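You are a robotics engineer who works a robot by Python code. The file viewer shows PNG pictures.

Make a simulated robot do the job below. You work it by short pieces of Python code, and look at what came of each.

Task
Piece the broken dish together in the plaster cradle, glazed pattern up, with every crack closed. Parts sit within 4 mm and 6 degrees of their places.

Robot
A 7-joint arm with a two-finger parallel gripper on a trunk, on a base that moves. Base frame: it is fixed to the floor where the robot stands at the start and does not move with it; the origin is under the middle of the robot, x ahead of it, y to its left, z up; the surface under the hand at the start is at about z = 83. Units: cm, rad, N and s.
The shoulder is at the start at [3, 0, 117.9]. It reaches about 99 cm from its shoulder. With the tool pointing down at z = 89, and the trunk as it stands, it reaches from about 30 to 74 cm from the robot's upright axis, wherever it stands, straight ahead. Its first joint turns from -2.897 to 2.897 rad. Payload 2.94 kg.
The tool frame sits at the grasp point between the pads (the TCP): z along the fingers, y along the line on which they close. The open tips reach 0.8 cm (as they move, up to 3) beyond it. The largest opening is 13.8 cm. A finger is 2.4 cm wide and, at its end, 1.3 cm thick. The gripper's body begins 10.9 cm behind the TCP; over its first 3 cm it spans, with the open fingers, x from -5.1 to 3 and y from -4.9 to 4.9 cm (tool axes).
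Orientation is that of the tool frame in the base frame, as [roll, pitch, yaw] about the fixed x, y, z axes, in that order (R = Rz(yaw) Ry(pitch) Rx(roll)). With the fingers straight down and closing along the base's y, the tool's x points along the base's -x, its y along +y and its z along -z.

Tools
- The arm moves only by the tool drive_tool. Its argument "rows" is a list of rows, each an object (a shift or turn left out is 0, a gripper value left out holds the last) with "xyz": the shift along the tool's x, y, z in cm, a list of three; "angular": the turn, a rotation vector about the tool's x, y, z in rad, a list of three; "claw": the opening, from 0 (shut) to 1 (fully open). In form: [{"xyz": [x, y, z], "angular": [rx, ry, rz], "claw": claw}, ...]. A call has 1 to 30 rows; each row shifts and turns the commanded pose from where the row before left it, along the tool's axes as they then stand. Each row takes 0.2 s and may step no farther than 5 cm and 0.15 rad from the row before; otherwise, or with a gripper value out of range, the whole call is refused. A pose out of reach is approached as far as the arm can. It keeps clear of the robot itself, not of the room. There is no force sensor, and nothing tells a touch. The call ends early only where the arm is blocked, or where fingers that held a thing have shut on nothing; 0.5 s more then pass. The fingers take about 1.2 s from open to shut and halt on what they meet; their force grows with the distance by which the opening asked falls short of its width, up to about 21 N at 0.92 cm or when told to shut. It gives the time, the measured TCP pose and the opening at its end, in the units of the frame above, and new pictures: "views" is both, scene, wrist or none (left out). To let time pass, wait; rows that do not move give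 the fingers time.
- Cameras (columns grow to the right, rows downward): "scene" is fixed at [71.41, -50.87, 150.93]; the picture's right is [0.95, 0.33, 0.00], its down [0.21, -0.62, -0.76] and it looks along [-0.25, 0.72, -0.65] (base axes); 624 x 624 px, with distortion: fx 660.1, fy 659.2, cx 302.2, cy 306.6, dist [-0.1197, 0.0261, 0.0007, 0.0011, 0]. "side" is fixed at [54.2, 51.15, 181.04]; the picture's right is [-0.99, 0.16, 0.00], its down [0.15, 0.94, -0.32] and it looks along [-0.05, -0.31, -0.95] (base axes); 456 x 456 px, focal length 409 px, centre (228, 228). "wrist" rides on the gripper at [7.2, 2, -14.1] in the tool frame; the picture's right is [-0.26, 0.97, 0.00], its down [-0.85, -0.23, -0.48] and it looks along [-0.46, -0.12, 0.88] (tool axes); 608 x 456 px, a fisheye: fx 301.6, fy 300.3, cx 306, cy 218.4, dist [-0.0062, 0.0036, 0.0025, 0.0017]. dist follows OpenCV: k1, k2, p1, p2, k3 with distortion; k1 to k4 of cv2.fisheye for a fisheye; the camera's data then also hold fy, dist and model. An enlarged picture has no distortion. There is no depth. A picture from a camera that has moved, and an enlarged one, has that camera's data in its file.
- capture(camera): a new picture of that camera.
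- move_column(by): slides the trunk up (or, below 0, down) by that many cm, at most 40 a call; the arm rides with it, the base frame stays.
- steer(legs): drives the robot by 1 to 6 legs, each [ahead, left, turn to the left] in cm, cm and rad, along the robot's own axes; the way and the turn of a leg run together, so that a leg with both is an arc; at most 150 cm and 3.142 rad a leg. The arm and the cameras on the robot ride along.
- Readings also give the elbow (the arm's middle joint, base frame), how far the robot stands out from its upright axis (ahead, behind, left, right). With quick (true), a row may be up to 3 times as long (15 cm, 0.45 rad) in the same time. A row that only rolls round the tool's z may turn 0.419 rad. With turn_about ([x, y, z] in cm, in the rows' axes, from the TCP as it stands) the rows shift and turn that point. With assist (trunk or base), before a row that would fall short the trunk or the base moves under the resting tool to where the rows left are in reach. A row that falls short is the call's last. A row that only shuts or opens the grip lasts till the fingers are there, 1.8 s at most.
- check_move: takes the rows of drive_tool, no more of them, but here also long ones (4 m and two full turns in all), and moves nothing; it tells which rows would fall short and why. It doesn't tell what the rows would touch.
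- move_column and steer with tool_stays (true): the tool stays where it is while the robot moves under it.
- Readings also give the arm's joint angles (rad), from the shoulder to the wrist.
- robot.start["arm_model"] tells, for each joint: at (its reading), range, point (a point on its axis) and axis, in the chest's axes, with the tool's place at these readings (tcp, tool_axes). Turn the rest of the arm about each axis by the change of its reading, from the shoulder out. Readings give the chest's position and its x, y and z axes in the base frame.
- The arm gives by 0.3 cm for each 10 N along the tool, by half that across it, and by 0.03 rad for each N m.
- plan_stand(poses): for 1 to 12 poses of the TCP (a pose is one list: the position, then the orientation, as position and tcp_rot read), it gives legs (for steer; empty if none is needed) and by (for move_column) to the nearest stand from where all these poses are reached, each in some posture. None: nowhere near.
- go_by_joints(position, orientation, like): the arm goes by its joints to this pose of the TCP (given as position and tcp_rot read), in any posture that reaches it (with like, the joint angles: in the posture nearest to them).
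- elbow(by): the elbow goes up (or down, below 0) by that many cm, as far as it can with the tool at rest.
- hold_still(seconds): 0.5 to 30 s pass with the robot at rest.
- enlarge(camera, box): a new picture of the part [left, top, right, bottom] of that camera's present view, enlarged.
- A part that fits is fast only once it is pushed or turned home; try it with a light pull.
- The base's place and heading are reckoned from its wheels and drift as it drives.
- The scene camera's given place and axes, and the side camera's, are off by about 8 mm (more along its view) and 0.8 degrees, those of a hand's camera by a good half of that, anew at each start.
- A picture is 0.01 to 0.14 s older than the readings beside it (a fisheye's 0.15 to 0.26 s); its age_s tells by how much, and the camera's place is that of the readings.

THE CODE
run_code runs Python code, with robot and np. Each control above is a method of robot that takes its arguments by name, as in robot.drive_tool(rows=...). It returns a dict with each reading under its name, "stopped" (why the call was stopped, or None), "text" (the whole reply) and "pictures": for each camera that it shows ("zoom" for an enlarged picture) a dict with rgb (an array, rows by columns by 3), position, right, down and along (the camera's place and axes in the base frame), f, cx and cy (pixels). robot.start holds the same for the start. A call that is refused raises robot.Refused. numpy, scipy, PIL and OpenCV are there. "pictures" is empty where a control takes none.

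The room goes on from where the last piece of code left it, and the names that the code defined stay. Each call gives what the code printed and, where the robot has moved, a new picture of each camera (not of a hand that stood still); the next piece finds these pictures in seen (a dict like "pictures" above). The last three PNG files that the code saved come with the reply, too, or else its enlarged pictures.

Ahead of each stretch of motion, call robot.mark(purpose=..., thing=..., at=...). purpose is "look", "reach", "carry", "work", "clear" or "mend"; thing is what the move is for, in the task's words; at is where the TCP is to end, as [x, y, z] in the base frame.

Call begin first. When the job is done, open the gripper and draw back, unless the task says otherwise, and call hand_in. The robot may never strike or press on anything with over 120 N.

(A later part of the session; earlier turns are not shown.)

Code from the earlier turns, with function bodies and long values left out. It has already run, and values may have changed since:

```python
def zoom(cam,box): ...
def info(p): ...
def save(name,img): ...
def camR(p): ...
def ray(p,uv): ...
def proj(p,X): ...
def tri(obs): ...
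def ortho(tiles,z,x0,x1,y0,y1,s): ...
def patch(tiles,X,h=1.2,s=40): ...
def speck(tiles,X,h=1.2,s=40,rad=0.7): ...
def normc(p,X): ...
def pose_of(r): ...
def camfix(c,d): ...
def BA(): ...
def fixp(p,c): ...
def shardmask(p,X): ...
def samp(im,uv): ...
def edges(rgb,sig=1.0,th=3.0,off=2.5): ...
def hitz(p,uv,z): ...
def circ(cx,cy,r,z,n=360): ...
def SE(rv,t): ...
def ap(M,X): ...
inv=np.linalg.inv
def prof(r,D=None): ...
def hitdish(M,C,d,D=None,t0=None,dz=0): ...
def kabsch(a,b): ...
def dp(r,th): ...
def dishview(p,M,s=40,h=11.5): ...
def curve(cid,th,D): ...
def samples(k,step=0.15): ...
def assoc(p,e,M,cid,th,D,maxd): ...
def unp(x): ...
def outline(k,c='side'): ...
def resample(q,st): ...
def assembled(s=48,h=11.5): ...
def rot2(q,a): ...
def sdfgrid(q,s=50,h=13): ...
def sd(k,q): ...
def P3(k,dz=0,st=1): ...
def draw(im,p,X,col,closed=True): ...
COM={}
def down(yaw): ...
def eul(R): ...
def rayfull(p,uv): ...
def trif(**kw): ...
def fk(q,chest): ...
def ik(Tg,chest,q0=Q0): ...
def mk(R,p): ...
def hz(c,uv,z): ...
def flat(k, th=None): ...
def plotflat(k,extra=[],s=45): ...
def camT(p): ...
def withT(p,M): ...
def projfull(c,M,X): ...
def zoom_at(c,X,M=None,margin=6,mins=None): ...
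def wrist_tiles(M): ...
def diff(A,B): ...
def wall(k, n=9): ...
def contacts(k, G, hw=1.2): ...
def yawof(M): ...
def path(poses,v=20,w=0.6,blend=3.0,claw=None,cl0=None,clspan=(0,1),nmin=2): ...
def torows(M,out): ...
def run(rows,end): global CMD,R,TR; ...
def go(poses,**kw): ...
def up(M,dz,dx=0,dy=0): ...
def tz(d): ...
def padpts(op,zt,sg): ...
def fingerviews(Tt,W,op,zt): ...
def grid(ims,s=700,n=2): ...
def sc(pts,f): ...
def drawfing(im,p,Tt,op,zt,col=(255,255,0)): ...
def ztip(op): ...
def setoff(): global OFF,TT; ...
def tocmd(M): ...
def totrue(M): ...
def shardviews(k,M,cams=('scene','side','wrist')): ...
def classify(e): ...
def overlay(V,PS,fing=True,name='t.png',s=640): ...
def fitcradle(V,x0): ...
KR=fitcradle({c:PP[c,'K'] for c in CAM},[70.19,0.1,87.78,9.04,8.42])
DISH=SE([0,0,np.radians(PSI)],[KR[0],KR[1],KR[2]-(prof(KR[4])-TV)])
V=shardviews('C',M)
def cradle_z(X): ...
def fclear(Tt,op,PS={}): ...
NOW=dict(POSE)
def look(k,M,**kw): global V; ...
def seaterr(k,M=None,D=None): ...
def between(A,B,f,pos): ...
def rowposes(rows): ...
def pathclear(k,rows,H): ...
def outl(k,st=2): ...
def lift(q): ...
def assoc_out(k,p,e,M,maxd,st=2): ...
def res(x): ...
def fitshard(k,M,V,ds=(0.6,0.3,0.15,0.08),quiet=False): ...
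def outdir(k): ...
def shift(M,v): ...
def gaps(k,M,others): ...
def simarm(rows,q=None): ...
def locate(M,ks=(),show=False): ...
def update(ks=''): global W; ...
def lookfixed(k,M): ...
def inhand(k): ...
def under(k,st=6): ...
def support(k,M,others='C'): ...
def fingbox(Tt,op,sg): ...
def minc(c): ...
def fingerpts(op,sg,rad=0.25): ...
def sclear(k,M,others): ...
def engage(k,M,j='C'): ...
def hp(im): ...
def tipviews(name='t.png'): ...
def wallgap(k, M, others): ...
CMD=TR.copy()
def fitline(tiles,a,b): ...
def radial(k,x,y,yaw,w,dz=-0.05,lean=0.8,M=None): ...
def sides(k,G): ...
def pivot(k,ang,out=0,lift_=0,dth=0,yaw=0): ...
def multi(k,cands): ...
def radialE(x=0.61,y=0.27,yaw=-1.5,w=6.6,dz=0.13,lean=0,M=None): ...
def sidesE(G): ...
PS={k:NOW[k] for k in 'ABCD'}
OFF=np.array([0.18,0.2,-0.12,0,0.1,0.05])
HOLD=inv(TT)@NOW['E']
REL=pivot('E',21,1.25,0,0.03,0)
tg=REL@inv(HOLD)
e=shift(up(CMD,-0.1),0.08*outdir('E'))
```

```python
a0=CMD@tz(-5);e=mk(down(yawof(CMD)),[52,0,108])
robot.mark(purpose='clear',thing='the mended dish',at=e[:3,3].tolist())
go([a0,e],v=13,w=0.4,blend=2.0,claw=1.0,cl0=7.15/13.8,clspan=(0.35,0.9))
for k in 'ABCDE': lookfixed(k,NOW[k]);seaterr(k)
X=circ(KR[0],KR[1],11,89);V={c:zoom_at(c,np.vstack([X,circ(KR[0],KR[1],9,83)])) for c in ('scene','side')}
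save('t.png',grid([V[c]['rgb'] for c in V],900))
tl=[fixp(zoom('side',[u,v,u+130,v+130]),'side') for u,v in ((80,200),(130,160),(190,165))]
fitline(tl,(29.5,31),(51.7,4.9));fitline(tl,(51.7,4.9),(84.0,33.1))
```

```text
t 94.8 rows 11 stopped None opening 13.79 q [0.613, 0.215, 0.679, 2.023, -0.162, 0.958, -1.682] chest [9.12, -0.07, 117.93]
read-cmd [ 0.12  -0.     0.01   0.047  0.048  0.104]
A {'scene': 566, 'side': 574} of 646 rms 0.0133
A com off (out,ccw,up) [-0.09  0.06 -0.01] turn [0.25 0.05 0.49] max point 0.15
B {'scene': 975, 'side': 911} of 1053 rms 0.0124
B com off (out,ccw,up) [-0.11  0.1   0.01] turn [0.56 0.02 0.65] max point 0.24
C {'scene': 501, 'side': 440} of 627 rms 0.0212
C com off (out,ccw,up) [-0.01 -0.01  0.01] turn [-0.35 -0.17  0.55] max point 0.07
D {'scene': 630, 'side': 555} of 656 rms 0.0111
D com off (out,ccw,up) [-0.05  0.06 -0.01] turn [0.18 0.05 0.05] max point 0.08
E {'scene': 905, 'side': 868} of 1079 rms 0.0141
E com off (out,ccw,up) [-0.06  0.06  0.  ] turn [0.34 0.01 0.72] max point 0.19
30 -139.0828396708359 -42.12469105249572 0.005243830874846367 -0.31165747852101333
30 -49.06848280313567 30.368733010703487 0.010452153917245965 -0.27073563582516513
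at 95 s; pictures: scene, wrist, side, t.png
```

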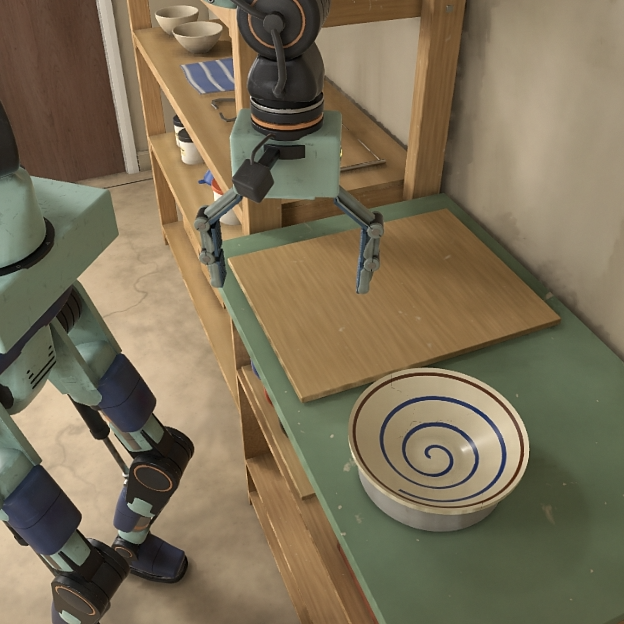

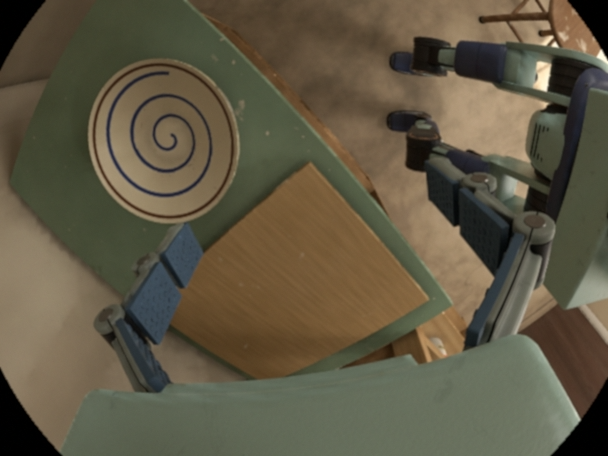

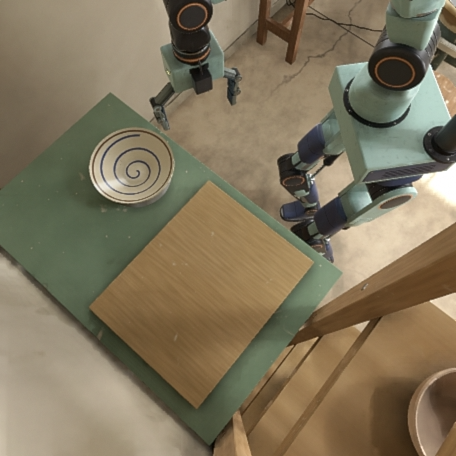

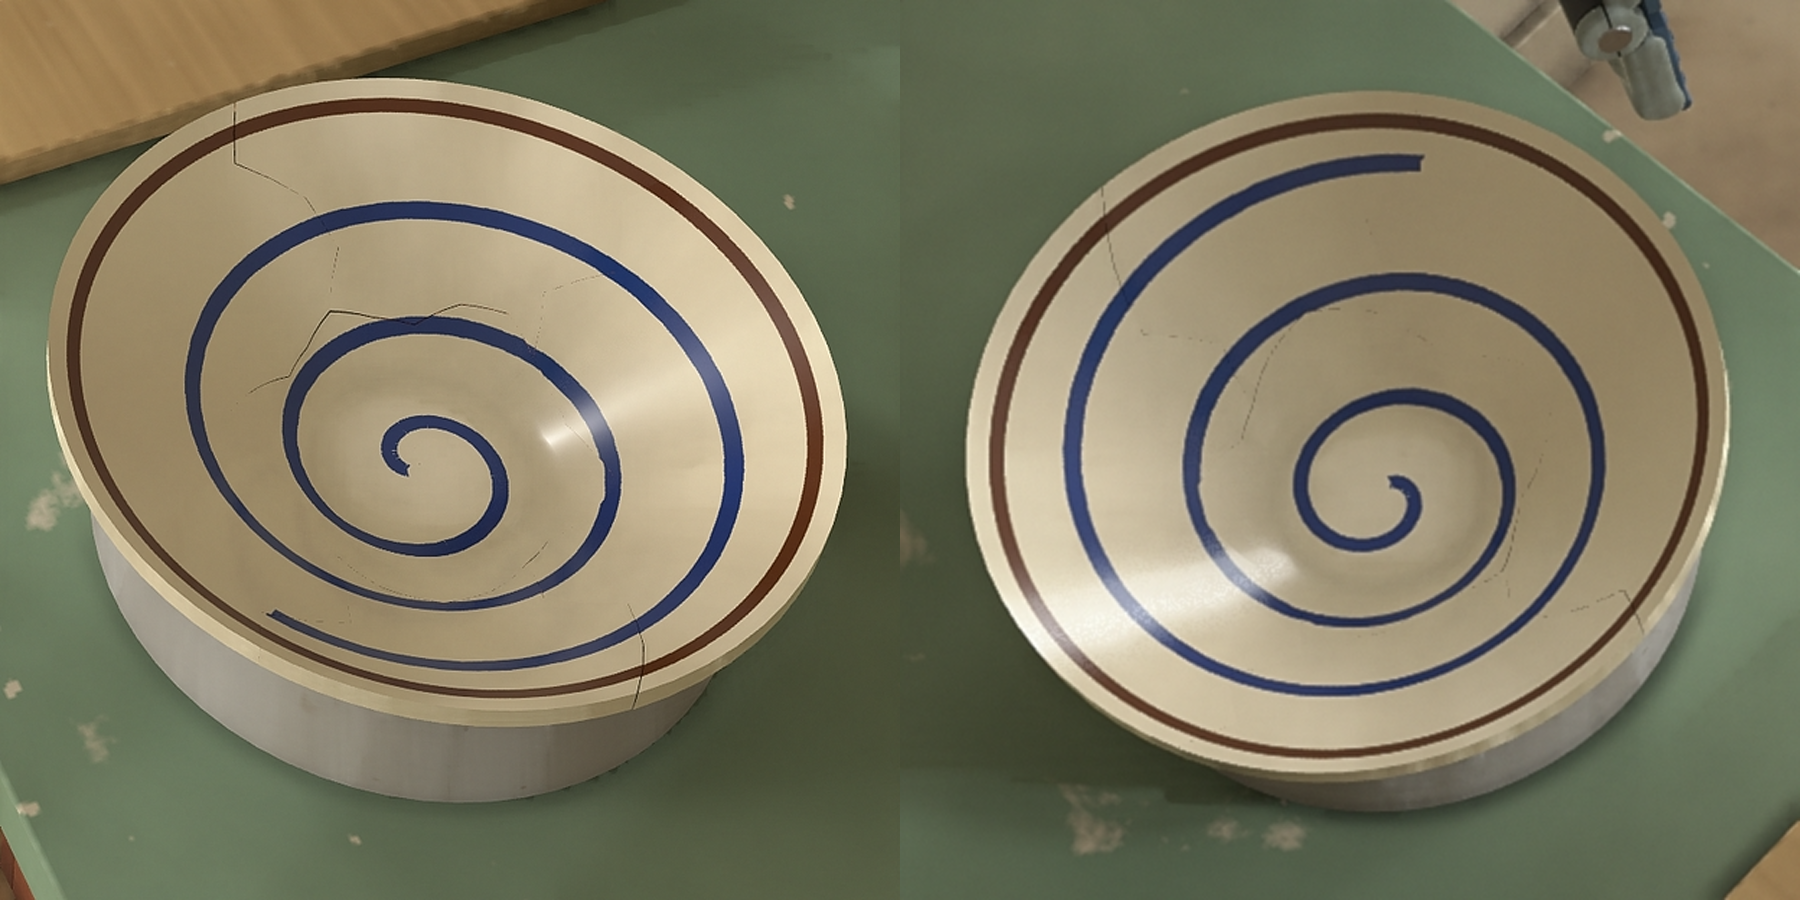

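Request:
hand_in()

```text
Handed in.
```

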